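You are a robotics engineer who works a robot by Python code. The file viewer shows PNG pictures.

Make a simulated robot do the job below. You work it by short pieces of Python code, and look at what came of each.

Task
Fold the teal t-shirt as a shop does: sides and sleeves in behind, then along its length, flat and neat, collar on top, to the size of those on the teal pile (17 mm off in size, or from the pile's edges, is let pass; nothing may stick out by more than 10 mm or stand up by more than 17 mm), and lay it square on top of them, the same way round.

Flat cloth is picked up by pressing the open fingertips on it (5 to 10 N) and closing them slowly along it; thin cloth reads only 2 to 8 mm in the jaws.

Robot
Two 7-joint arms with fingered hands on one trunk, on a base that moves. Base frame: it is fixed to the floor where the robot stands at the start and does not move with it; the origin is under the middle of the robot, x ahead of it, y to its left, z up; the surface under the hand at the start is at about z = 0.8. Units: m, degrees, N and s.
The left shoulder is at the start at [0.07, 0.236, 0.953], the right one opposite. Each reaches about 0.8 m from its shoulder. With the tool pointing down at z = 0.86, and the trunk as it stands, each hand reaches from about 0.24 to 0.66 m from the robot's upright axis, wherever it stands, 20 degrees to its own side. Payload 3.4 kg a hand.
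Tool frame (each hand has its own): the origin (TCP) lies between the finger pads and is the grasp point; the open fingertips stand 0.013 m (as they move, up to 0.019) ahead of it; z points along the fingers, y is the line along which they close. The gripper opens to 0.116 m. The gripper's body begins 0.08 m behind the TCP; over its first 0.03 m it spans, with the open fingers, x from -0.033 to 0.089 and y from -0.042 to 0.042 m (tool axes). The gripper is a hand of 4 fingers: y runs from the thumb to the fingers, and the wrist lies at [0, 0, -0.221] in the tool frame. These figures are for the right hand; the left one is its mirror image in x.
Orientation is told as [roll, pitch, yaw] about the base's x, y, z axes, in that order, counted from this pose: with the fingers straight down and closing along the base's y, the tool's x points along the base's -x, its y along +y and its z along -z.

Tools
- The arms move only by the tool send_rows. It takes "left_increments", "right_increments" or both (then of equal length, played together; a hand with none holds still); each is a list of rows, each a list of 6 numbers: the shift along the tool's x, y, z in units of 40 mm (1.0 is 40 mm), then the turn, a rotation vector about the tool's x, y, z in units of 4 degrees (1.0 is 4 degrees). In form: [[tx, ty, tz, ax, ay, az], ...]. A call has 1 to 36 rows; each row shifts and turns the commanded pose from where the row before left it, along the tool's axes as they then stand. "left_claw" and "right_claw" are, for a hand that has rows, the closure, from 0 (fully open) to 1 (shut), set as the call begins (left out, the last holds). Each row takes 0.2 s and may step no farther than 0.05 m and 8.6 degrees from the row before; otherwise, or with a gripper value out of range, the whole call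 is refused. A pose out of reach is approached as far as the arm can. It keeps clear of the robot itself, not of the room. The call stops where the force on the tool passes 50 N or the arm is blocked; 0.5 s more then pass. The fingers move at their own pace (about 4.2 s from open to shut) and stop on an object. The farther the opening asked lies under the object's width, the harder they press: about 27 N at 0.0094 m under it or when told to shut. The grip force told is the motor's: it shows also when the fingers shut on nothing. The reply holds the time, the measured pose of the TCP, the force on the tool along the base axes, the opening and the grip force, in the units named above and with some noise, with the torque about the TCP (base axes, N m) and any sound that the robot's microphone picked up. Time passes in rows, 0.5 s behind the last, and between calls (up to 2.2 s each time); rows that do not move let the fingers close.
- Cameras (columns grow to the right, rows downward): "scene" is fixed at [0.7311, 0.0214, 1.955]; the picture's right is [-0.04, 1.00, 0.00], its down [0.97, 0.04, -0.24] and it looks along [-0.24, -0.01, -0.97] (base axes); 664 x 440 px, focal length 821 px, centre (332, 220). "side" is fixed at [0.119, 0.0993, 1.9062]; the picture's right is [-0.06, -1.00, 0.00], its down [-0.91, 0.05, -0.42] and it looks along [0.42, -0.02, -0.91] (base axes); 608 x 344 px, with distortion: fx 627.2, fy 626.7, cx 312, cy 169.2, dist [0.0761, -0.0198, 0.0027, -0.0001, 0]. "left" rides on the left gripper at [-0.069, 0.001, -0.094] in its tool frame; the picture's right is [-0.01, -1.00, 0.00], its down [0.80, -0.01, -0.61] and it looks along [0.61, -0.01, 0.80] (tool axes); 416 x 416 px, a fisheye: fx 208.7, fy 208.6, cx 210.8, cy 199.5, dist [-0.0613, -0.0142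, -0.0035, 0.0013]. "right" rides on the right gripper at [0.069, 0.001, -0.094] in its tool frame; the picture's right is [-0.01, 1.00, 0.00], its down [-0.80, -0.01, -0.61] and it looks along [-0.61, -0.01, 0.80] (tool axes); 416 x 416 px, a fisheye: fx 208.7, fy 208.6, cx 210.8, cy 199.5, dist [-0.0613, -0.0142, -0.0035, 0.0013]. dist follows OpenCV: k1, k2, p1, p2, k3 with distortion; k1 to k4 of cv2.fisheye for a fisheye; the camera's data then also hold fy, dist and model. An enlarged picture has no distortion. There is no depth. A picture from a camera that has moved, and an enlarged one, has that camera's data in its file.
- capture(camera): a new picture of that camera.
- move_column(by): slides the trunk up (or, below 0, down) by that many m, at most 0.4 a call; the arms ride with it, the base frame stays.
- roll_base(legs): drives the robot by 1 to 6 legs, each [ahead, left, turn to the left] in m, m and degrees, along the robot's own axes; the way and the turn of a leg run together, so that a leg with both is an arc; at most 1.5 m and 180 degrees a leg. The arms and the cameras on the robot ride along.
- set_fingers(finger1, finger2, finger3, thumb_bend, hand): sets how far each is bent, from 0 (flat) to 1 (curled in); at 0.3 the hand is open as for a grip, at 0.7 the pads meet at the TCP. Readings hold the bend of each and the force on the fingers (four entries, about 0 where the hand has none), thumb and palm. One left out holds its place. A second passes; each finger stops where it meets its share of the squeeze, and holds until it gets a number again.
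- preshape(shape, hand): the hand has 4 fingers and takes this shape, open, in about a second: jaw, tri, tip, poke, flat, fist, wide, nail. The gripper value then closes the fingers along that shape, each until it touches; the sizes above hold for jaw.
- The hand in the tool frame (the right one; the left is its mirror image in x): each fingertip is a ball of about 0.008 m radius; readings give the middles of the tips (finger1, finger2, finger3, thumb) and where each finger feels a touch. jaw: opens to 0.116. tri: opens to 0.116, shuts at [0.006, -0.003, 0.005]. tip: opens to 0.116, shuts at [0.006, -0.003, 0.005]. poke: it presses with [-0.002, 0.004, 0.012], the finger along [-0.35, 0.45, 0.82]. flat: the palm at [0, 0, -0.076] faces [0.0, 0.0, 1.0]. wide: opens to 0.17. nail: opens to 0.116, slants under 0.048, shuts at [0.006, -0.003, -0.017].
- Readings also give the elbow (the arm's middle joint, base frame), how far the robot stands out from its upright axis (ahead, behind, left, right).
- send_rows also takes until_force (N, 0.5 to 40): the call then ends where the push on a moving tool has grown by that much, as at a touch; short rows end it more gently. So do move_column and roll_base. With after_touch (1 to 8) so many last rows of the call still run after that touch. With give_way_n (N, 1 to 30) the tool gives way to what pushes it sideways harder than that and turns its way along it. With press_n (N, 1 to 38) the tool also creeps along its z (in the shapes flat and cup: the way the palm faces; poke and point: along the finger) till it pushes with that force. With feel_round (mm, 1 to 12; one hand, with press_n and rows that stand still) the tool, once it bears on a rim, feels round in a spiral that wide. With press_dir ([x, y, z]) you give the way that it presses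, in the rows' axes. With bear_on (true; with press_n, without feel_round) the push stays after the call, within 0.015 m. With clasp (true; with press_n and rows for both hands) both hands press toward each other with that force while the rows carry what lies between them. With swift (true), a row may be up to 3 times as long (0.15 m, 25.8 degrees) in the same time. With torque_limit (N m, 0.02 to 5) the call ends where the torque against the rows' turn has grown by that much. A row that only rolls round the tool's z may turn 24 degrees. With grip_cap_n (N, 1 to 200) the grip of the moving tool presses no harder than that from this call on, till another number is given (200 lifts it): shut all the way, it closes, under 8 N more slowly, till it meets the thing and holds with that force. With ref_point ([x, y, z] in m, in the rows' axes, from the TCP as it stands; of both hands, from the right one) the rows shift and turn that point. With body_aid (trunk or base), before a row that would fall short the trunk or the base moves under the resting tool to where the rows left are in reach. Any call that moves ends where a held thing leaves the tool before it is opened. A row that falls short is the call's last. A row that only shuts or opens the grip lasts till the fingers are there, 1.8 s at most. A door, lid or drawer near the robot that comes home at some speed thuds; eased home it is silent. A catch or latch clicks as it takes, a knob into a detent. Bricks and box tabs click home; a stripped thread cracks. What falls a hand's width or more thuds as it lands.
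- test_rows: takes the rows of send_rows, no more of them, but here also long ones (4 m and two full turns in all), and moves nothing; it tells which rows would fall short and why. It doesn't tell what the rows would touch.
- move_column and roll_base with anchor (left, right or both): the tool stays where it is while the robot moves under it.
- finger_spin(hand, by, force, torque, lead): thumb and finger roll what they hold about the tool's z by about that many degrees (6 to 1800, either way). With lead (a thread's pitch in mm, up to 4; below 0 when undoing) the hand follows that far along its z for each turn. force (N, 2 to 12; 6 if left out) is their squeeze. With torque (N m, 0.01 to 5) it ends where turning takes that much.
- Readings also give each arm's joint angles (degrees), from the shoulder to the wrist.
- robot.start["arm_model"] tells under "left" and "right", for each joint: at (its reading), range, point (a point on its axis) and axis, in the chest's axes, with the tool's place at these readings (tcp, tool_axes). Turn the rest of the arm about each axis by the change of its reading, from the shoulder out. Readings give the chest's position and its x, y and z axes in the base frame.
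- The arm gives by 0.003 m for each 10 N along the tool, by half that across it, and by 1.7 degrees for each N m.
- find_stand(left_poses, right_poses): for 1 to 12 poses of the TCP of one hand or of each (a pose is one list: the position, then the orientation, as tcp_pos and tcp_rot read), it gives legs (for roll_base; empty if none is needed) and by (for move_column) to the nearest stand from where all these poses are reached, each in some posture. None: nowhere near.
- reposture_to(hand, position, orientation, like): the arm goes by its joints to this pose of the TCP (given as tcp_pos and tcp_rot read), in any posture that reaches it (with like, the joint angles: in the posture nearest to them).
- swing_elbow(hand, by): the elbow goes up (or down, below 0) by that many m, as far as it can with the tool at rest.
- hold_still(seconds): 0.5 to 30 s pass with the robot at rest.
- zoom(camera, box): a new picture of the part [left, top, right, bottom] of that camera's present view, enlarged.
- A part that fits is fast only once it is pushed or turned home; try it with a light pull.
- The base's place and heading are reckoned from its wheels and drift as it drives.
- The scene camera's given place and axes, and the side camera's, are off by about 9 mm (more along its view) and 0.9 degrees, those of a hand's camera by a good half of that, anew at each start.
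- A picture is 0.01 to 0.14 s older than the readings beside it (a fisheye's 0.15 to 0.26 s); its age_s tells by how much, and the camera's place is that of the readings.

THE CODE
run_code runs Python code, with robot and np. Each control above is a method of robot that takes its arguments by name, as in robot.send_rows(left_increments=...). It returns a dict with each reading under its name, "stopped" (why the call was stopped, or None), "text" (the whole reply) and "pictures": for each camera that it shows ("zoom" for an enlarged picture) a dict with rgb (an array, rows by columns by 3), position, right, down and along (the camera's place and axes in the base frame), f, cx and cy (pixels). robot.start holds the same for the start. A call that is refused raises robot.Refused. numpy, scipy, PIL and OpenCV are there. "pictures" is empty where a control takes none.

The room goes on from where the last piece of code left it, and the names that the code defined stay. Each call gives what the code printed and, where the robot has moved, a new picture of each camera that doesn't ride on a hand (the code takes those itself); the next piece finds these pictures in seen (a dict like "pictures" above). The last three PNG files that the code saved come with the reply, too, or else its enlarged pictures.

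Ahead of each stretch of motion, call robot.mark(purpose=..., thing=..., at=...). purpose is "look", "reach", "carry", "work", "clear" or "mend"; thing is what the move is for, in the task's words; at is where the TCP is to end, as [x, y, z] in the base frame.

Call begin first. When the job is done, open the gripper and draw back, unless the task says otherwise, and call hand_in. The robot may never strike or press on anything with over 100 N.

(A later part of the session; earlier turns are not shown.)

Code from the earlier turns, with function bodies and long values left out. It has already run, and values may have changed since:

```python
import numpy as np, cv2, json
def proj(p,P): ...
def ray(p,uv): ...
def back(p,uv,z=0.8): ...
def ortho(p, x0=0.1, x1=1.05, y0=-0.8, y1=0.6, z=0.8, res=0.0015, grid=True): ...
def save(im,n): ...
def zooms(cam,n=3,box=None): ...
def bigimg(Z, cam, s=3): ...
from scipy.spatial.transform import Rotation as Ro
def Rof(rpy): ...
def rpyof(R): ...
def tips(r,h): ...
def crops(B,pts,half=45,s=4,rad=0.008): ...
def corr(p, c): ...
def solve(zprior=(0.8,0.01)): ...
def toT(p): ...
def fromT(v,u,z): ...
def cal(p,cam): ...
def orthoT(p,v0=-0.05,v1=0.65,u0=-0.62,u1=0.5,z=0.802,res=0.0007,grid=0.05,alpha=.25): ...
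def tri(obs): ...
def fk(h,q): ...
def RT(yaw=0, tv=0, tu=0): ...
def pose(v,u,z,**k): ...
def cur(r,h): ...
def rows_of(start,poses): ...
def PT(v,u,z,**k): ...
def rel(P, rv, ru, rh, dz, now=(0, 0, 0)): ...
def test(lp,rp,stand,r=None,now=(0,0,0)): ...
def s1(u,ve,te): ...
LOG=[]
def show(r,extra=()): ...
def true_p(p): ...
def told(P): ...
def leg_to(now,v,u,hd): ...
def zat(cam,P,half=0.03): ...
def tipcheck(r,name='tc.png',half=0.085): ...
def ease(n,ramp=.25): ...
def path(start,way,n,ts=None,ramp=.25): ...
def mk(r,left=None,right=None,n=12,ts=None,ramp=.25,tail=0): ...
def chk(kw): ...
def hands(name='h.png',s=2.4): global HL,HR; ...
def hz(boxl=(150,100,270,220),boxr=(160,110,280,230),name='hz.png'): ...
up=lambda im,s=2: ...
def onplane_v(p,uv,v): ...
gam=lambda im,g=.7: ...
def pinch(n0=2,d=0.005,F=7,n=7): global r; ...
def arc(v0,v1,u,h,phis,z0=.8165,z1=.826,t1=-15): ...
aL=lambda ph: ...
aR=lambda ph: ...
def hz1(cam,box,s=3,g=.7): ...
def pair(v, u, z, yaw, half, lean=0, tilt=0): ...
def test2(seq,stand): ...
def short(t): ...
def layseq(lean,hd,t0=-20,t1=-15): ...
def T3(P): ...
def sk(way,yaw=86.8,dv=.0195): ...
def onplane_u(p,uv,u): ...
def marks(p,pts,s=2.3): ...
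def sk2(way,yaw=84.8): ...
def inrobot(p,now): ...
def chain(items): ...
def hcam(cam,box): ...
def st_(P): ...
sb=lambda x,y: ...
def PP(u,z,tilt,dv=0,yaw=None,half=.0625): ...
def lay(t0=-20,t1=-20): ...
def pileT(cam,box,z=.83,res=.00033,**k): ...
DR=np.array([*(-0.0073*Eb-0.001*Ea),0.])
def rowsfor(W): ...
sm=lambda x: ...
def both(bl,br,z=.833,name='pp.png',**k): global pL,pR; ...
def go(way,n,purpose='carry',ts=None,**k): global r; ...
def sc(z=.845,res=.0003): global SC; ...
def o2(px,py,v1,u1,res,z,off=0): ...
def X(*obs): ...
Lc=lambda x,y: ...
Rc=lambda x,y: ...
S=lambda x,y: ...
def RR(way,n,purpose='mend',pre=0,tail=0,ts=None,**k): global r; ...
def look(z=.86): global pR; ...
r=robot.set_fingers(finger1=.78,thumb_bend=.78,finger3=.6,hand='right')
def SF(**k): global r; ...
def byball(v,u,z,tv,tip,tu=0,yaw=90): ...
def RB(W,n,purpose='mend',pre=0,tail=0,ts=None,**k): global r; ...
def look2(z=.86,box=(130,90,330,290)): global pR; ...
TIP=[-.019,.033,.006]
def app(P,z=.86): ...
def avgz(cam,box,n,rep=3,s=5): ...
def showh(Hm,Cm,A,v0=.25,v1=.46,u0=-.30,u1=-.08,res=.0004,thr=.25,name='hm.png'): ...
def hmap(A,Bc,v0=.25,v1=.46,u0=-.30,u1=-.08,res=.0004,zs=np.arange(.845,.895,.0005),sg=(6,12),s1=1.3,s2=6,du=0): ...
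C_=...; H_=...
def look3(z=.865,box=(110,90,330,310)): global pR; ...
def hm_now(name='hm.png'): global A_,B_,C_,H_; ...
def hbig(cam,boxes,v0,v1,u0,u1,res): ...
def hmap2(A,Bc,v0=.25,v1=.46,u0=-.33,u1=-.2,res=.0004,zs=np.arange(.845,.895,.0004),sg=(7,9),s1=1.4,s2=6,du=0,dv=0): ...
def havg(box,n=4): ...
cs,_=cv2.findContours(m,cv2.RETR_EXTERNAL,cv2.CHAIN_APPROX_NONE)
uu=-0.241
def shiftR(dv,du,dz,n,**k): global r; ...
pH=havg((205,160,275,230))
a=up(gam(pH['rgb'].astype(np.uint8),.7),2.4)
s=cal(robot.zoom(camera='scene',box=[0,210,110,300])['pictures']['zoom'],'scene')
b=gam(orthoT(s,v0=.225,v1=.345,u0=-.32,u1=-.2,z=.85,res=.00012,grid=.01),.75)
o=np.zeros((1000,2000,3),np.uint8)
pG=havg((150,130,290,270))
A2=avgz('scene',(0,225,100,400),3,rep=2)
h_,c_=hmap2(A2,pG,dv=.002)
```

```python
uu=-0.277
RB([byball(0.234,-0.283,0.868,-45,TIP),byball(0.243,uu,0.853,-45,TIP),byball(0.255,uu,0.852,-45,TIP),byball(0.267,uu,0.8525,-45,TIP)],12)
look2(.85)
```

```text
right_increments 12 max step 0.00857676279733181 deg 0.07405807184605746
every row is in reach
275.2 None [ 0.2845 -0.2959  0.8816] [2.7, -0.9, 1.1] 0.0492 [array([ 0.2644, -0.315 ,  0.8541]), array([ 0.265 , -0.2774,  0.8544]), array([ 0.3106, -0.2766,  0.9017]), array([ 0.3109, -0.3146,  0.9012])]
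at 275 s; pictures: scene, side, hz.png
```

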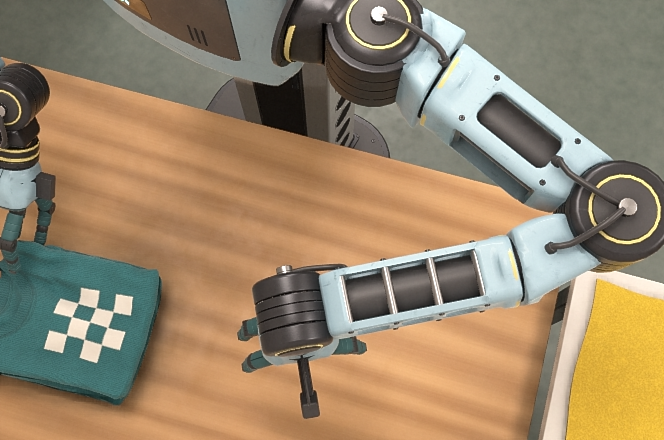

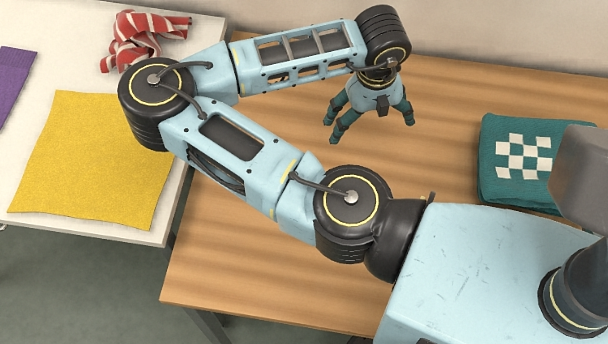

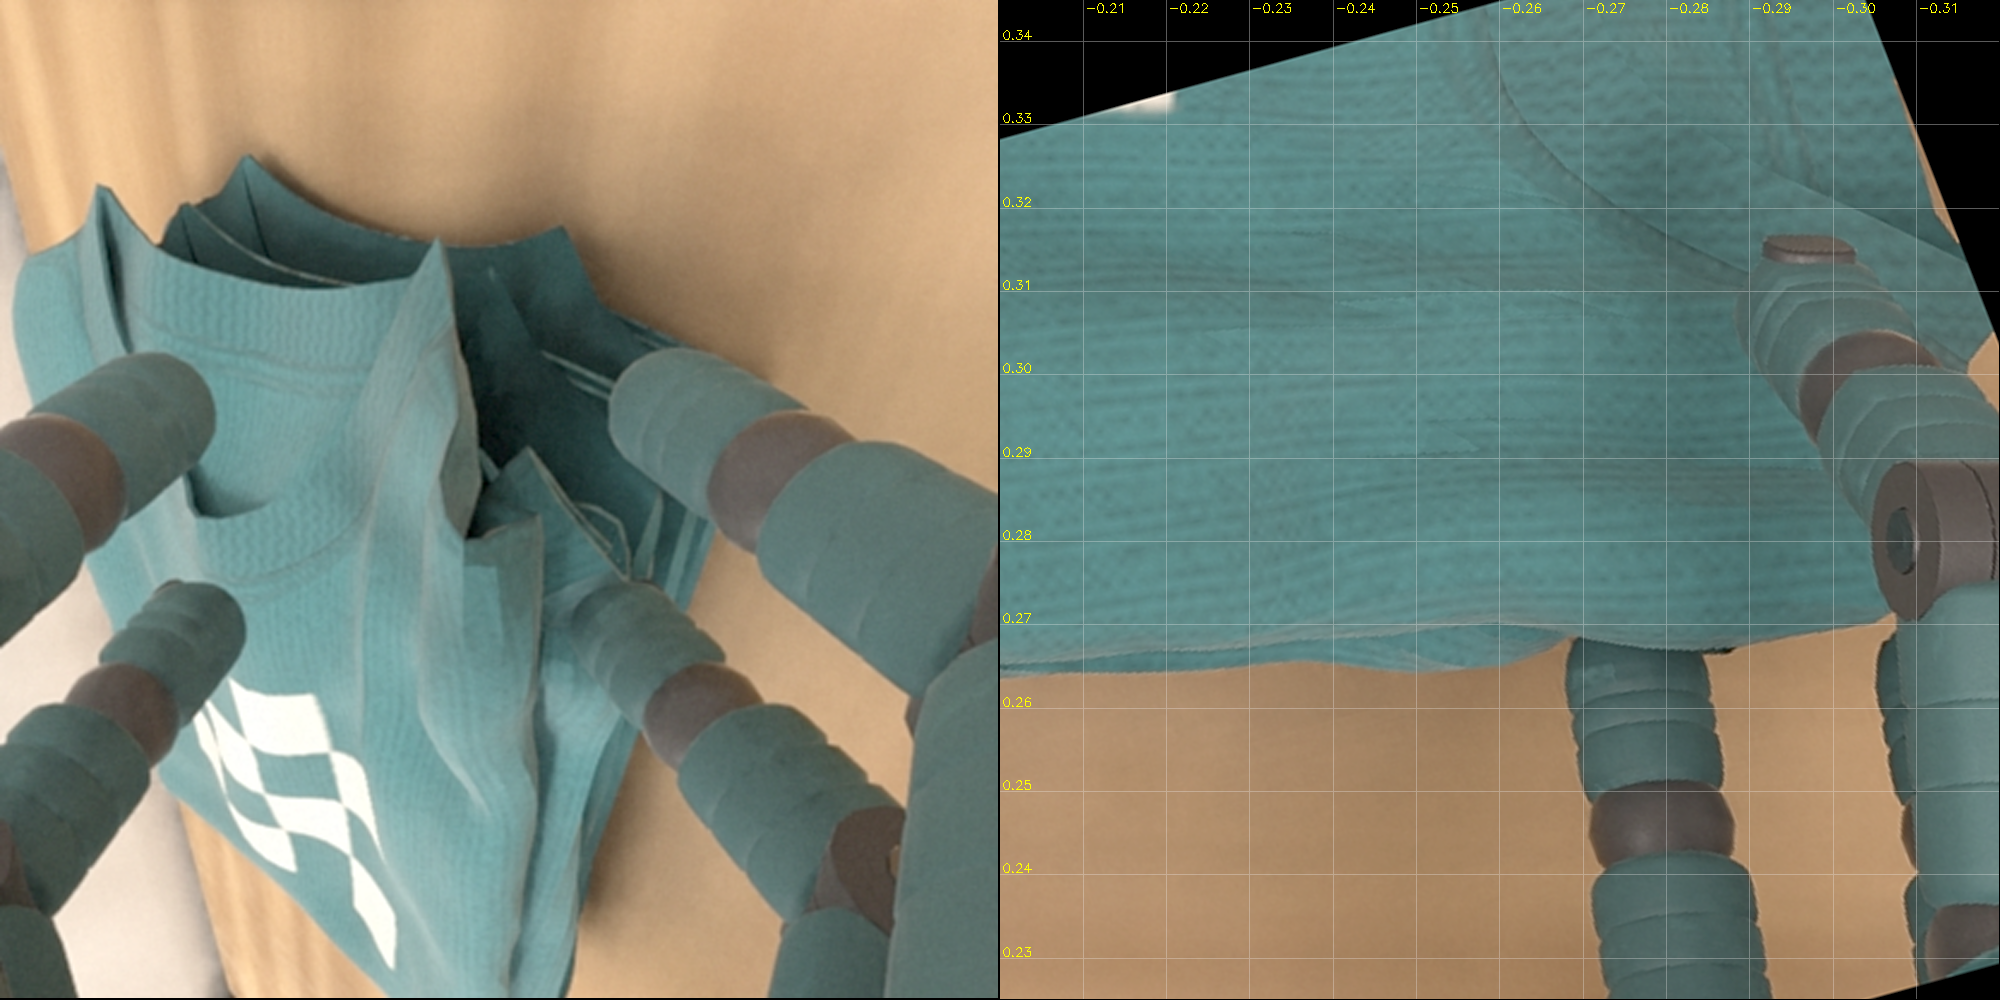

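```python
RB([byball(0.252,uu,0.852,-45,TIP),byball(0.24,uu-.002,0.857,-45,TIP),byball(0.232,-0.293,0.893,-45,TIP)],10,purpose='clear')
pH=havg((205,160,285,240)); a=up(gam(pH['rgb'].astype(np.uint8),.7),2.4)
s=cal(robot.zoom(camera='scene',box=[0,210,110,300])['pictures']['zoom'],'scene')
b=gam(orthoT(s,v0=.225,v1=.345,u0=-.32,u1=-.2,z=.85,res=.00012,grid=.01),.75)
o=np.zeros((1000,2000,3),np.uint8); o[:a.shape[0],:a.shape[1]]=a[:1000,:1000]; o[:b.shape[0],1000:1000+b.shape[1]]=b[:1000,:1000]; save(o,'hz.png')
pG=havg((150,130,290,270)); A2=avgz('scene',(0,225,100,400),3,rep=2)
h_,c_=hmap2(A2,pG,dv=.002); showh(h_,c_,A2,u0=-.33,u1=-.2,thr=.25)
```

```text
right_increments 10 max step 0.009731810290782244 deg 0.12409964788163383
every row is in reach
277.8 None [ 0.2527 -0.3124  0.9187] [2.5, -0.4, -0.2] 0.0492 [array([ 0.2324, -0.3315,  0.8914]), array([ 0.233 , -0.2939,  0.8917]), array([ 0.279 , -0.293 ,  0.9386]), array([ 0.2793, -0.331 ,  0.9381])]
at 278 s; pictures: scene, side, hz.png, hm.png
```

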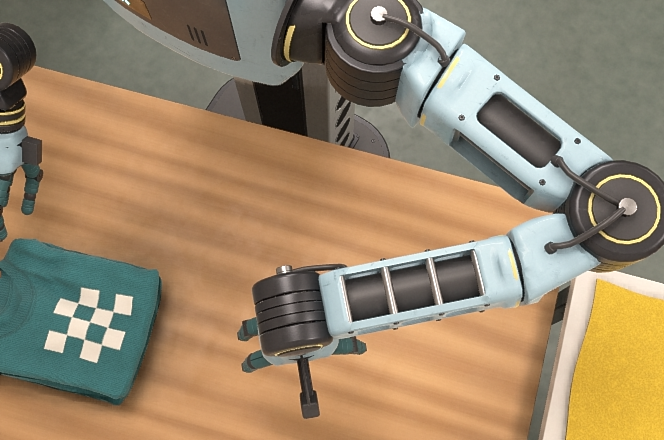

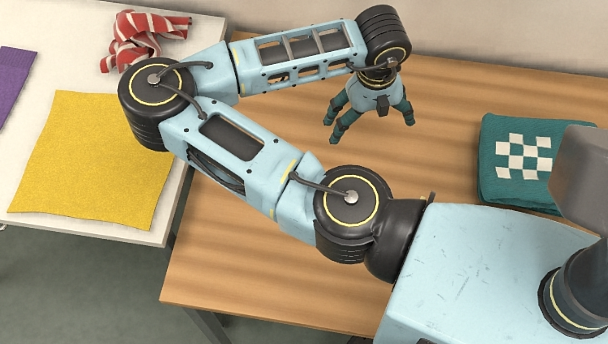

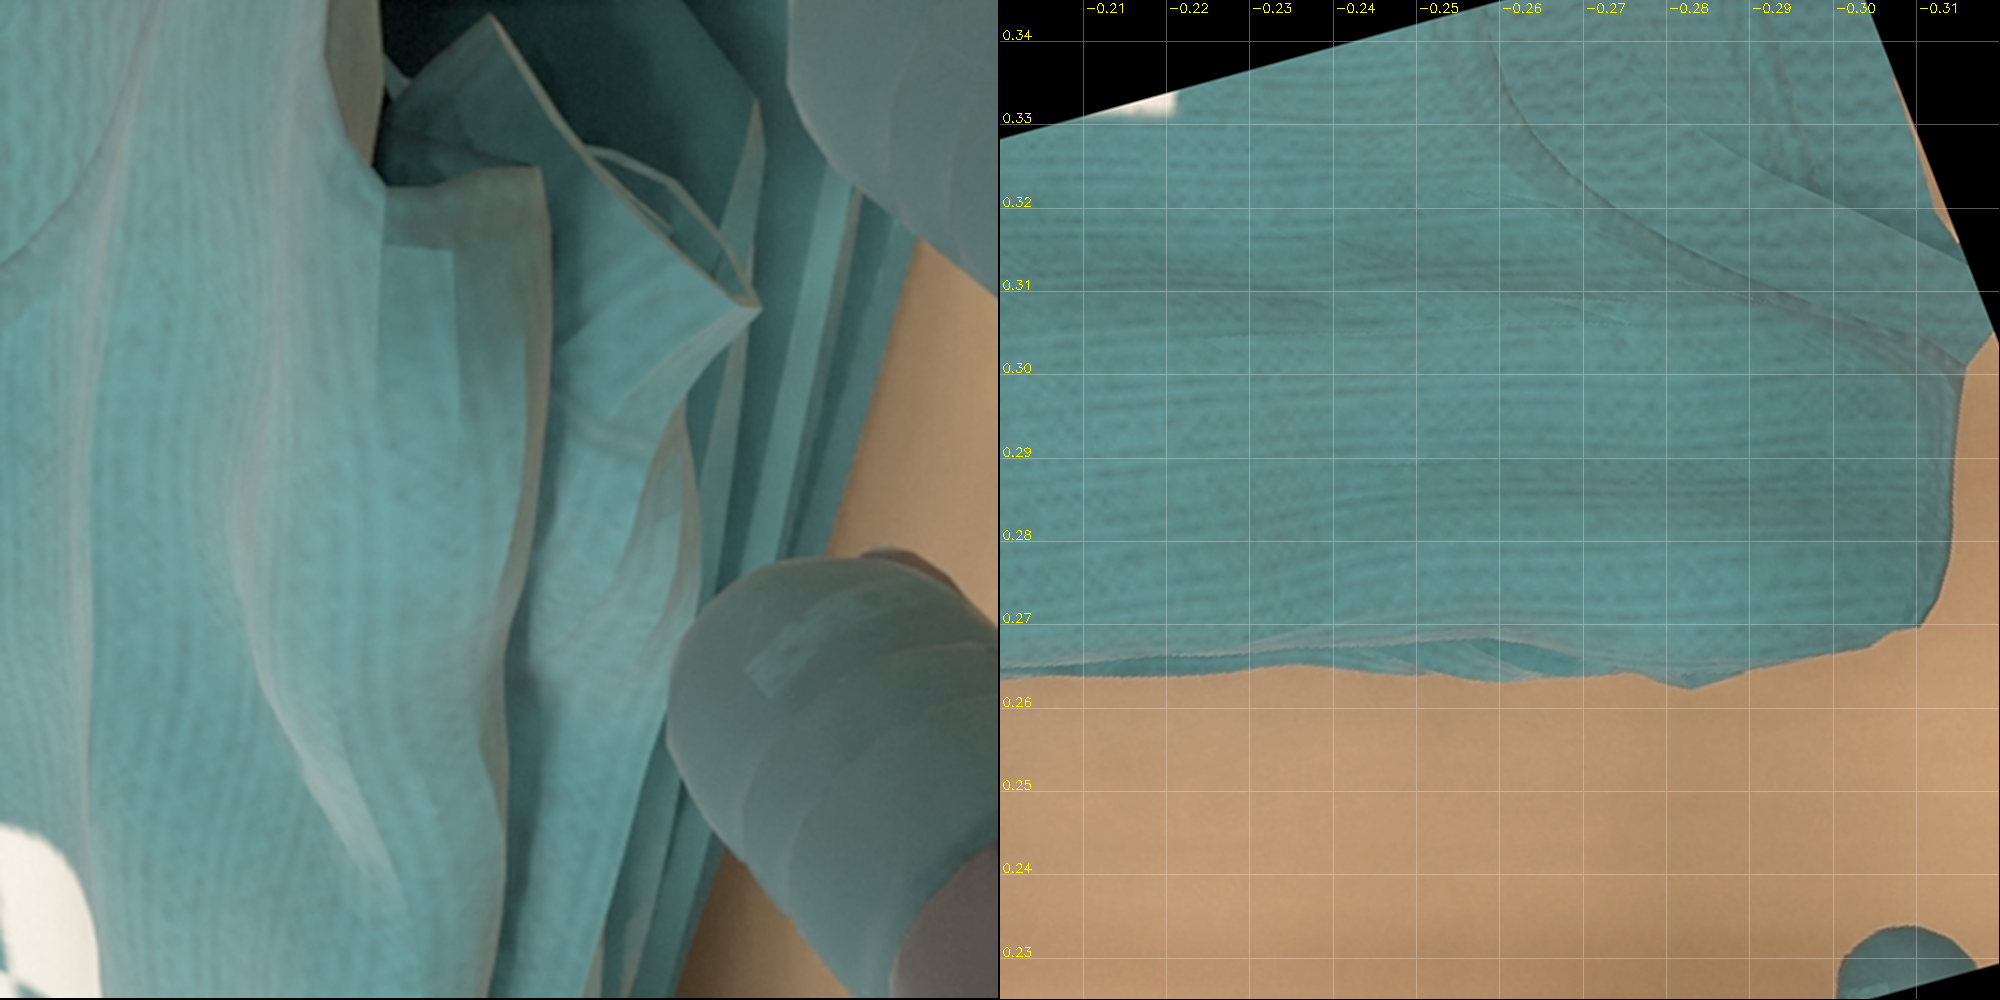

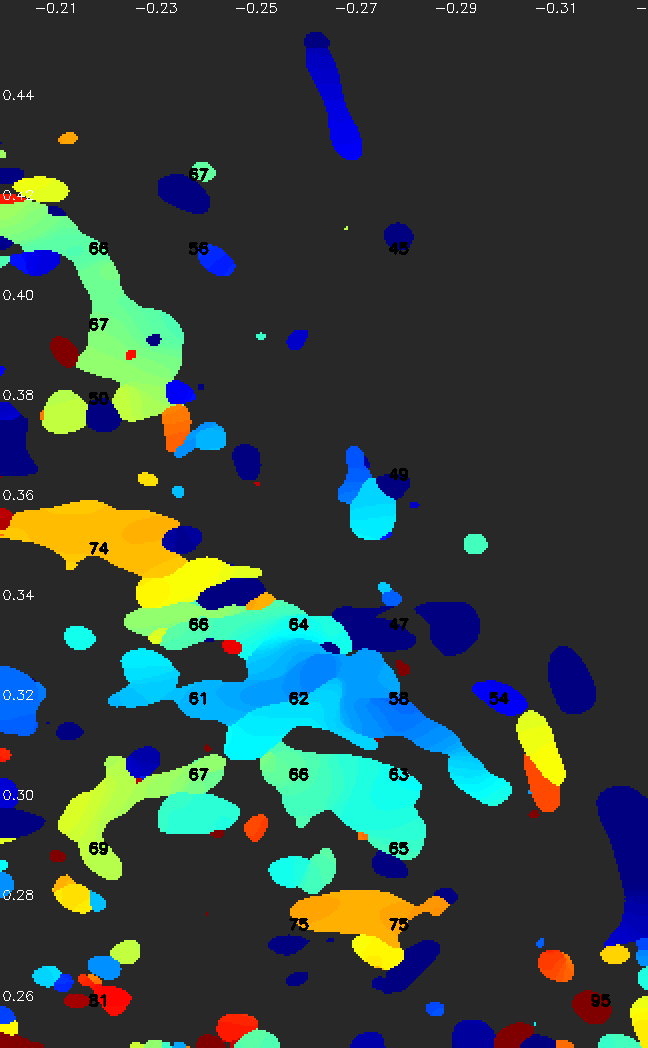

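```python
RR([(0.262,-0.335,0.965,-32),(0.28,-0.37,1.01,-15)],10,purpose='clear',tail=3,right_claw=0.0)
print(r['right_width'],r['left_width'])
pG=havg((130,110,300,280)); pG['rgb']=pG['rgb'].astype(np.uint8)
save(np.hstack([up(gam(pG['rgb'],.7),2.4)[:998],gam(orthoT(pG,z=.858,v0=.235,v1=.475,u0=-.345,u1=-.07,res=.00024,grid=.02),.75)[:998]]),'hz.png')
sc(.85); k=dict(v0=.235,v1=.475,u0=-.34,u1=-.07,res=.00027,grid=.02)
now=gam(orthoT(SC,z=.852,**k),.75).copy(); cv2.drawContours(now,[max(cs,key=len)],-1,(255,0,0),1); save(now,'z.png')
hm_now()
g=(C_>.33); g[:45]=0; g[490:]=0; g[:,:35]=0; g[:,330:]=0
print(np.percentile(H_[g],[2,25,50,75,98]))
```

```text
right_increments 13 max step 0.01430638119751863 deg 4.12777367208228
right hand would fall short: row 1, 2, 3, 4 (row 1: joint 4 at its end (1 is at the shoulder); short by 0.006 m and 1.0 degrees; another posture of the arm reaches the last pose; with body_aid the robot looks for a place from which the rows are in reach)
0.0492 0.1151
[0.854 0.861 0.863 0.867 0.871]
at 278 s; pictures: scene, side, z.png, hm.png
```

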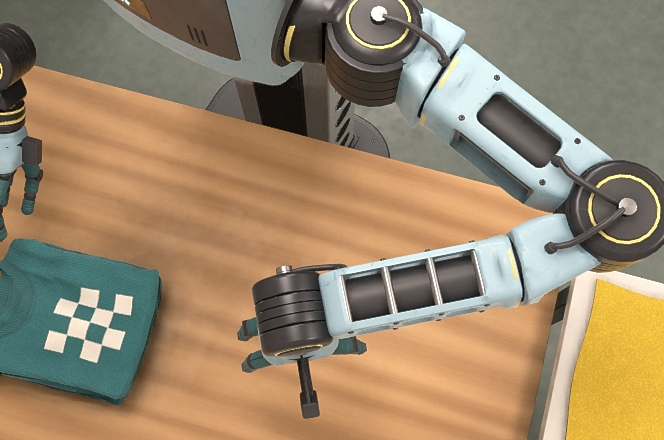

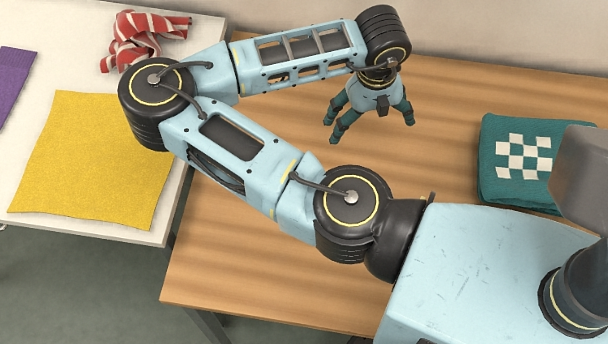

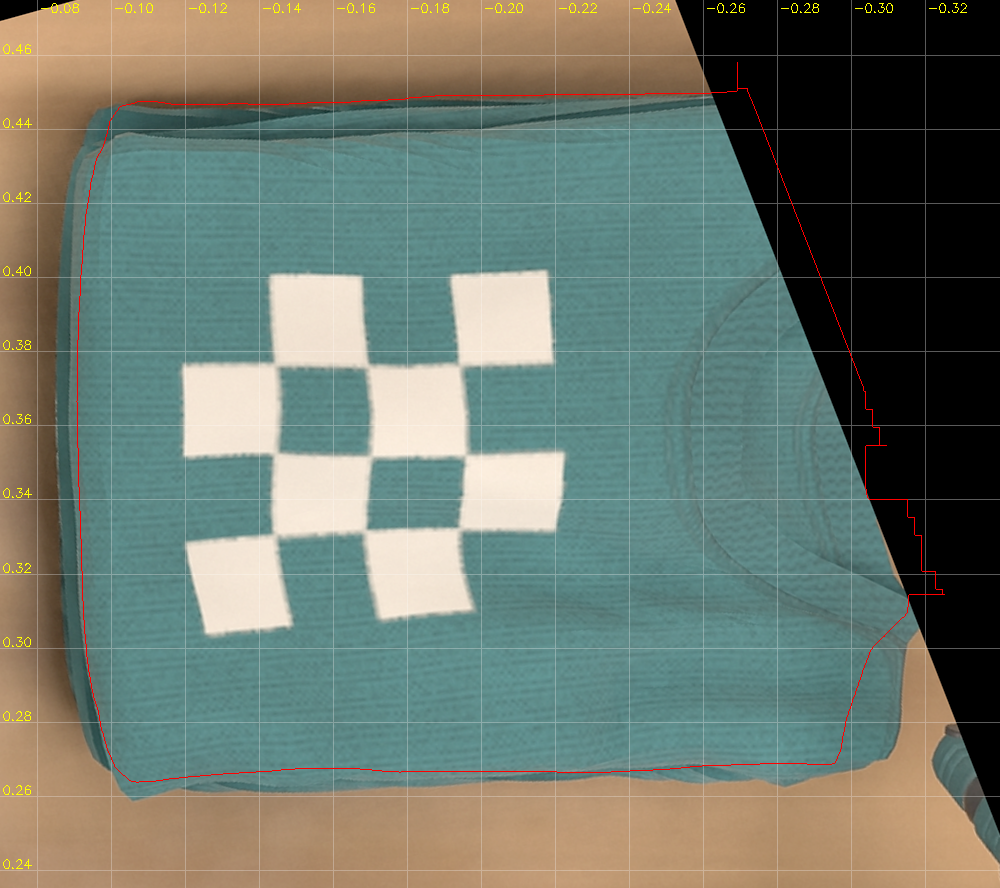

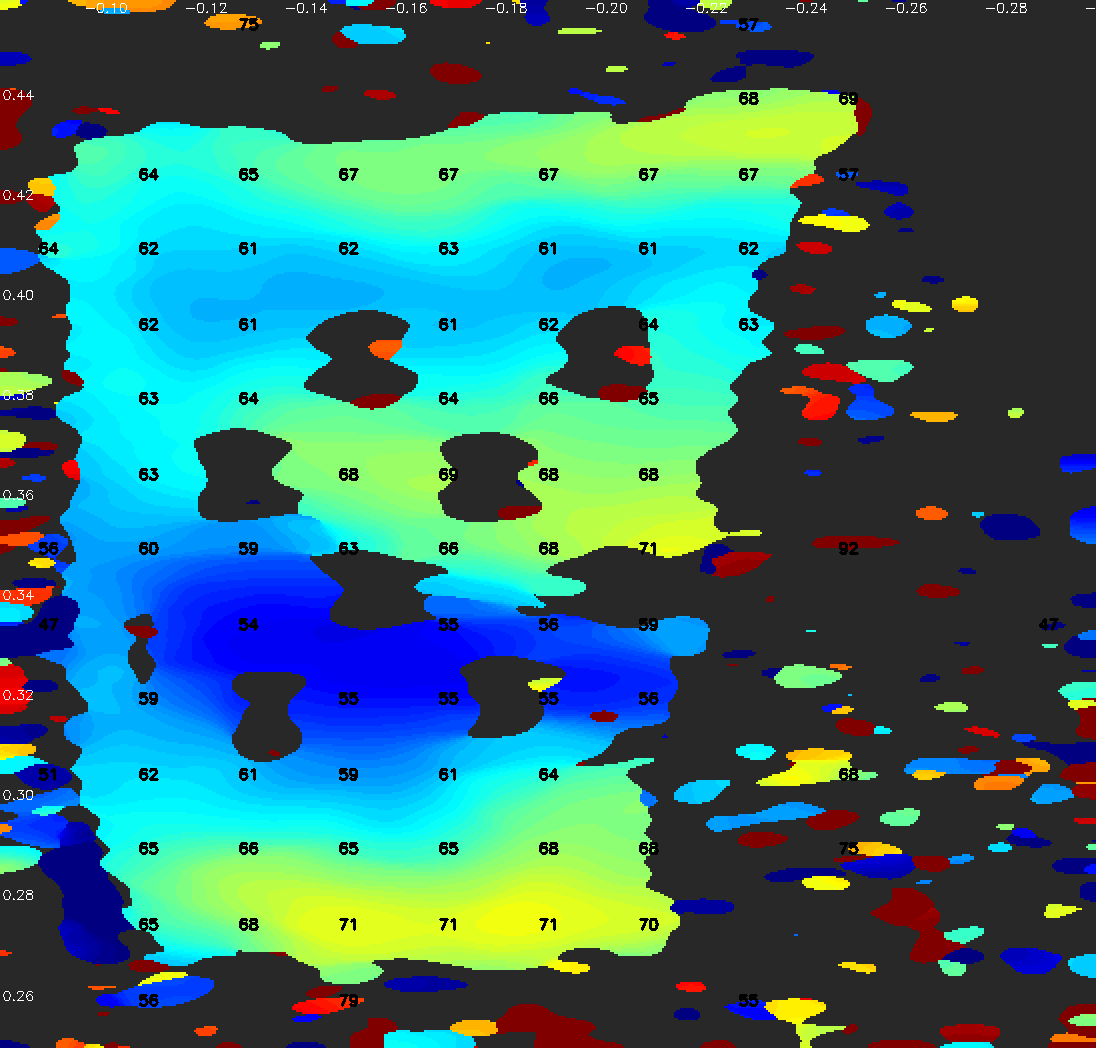

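```python
RR([(0.29,-0.333,0.945,-34),(0.335,-0.385,1.0,-14)],10,purpose='clear',tail=3,right_claw=0.0)
print(r['t'],r['right_width'],r['left_width'])
pG=havg((120,120,300,300)); pG['rgb']=pG['rgb'].astype(np.uint8)
save(np.hstack([up(gam(pG['rgb'],.7),2.4)[:998],gam(orthoT(pG,z=.858,v0=.235,v1=.475,u0=-.345,u1=-.07,res=.00024,grid=.02),.75)[:998]]),'hz2.png')
```

```text
right_increments 13 max step 0.0177940792144815 deg 4.020125225362722
every row is in reach
280.5 None [ 0.3333 -0.3857  1.0013] [1.6, -0.3, 0.0] 0.1154 [array([ 0.2706, -0.4048,  0.9805]), array([ 0.2699, -0.3665,  0.9805]), array([ 0.3983, -0.3669,  1.0121]), array([ 0.3985, -0.4045,  1.0133])]
280.5 0.1154 0.1151
at 281 s; pictures: scene, side
```

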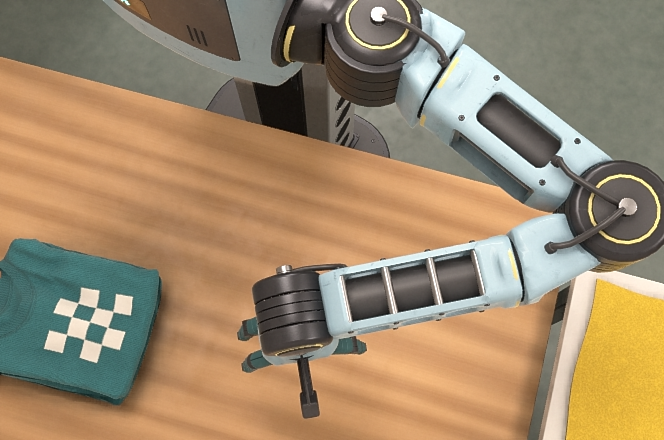

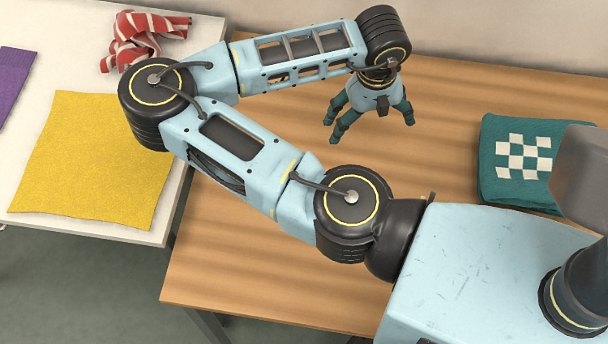

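```python
pG=havg((140,150,290,300)); pG['rgb']=pG['rgb'].astype(np.uint8)
a=up(gam(pG['rgb'],.7),2.4)[:990]; b=gam(orthoT(pG,z=.858,v0=.235,v1=.475,u0=-.345,u1=-.07,res=.00024,grid=.02),.75)[:990]
save(np.hstack([a,b]),'fin.png')
```

```text
at 281 s; pictures: none, as the robot has not moved
```

View /workdir/runs/start0/fin.png

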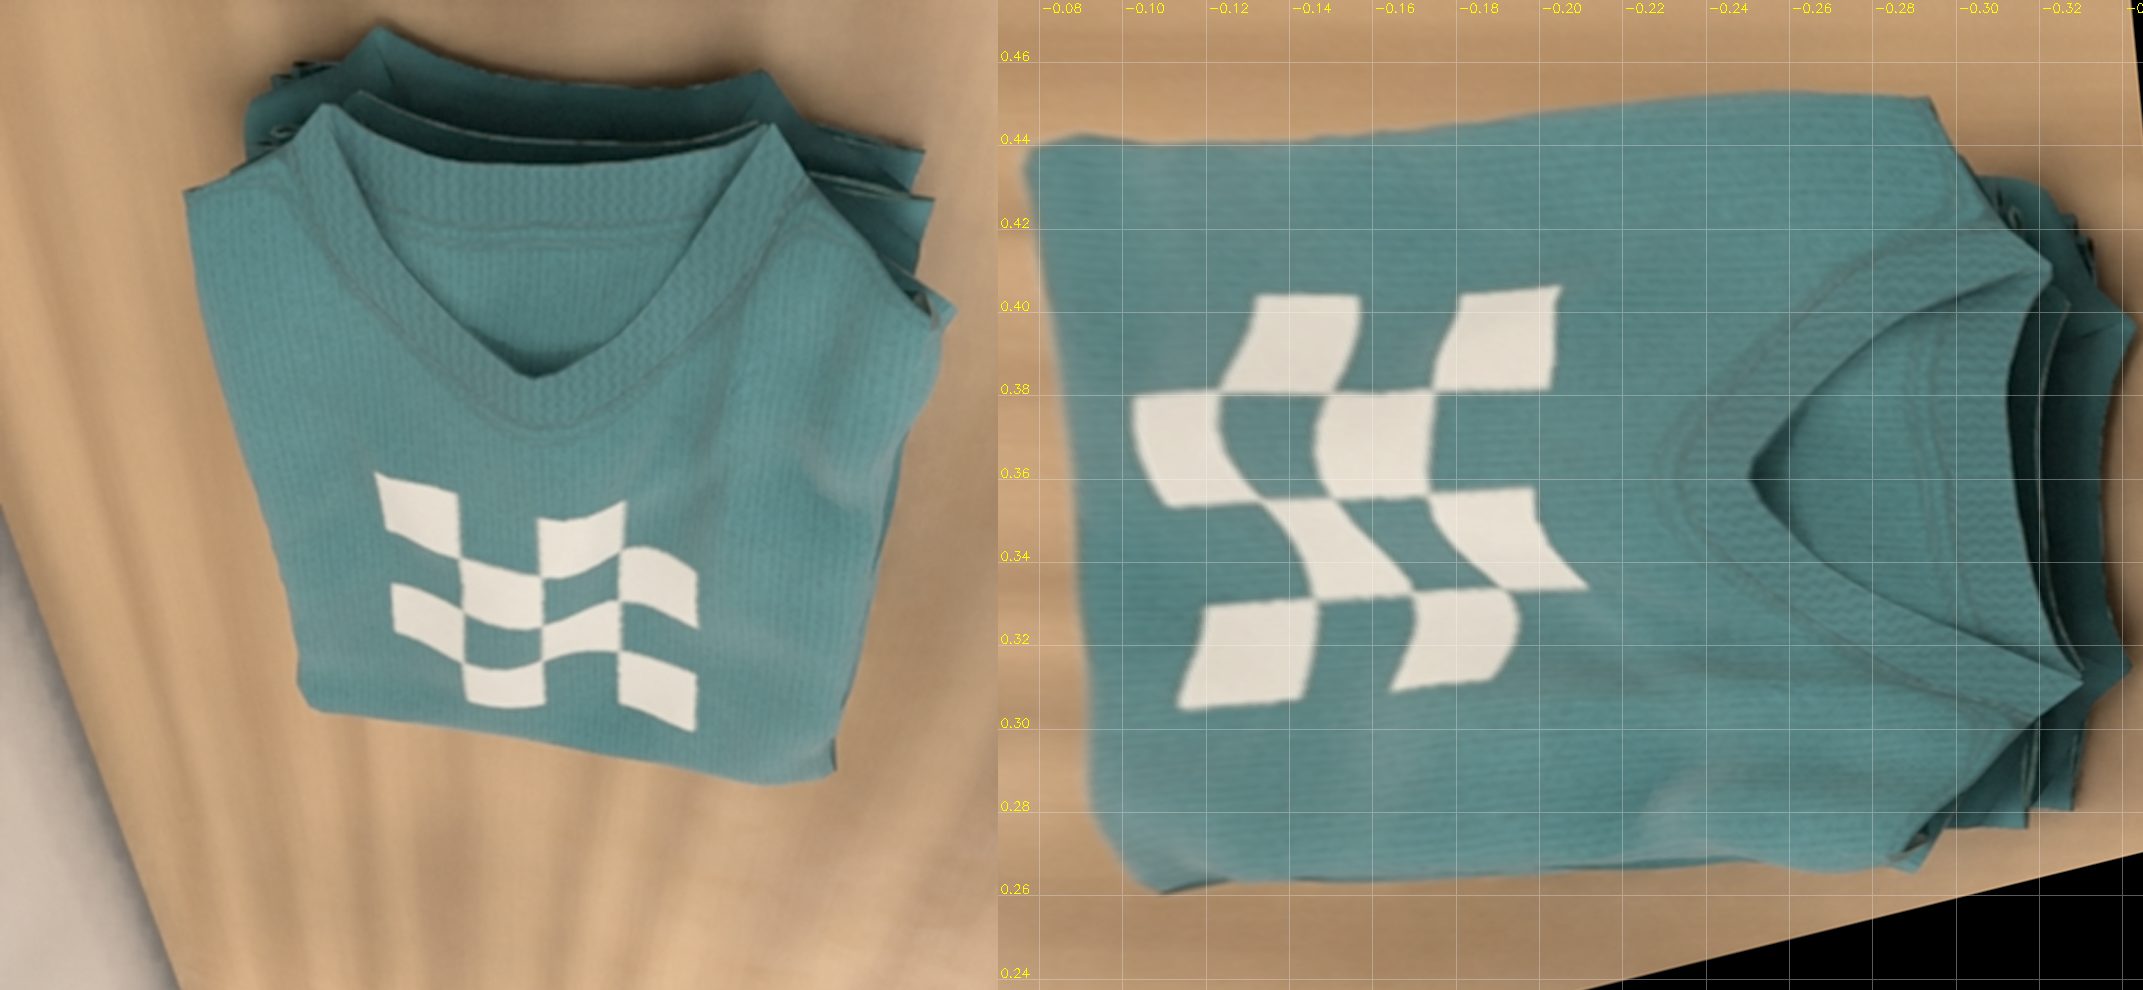

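Request:
hand_in()

```text
Handed in.
```

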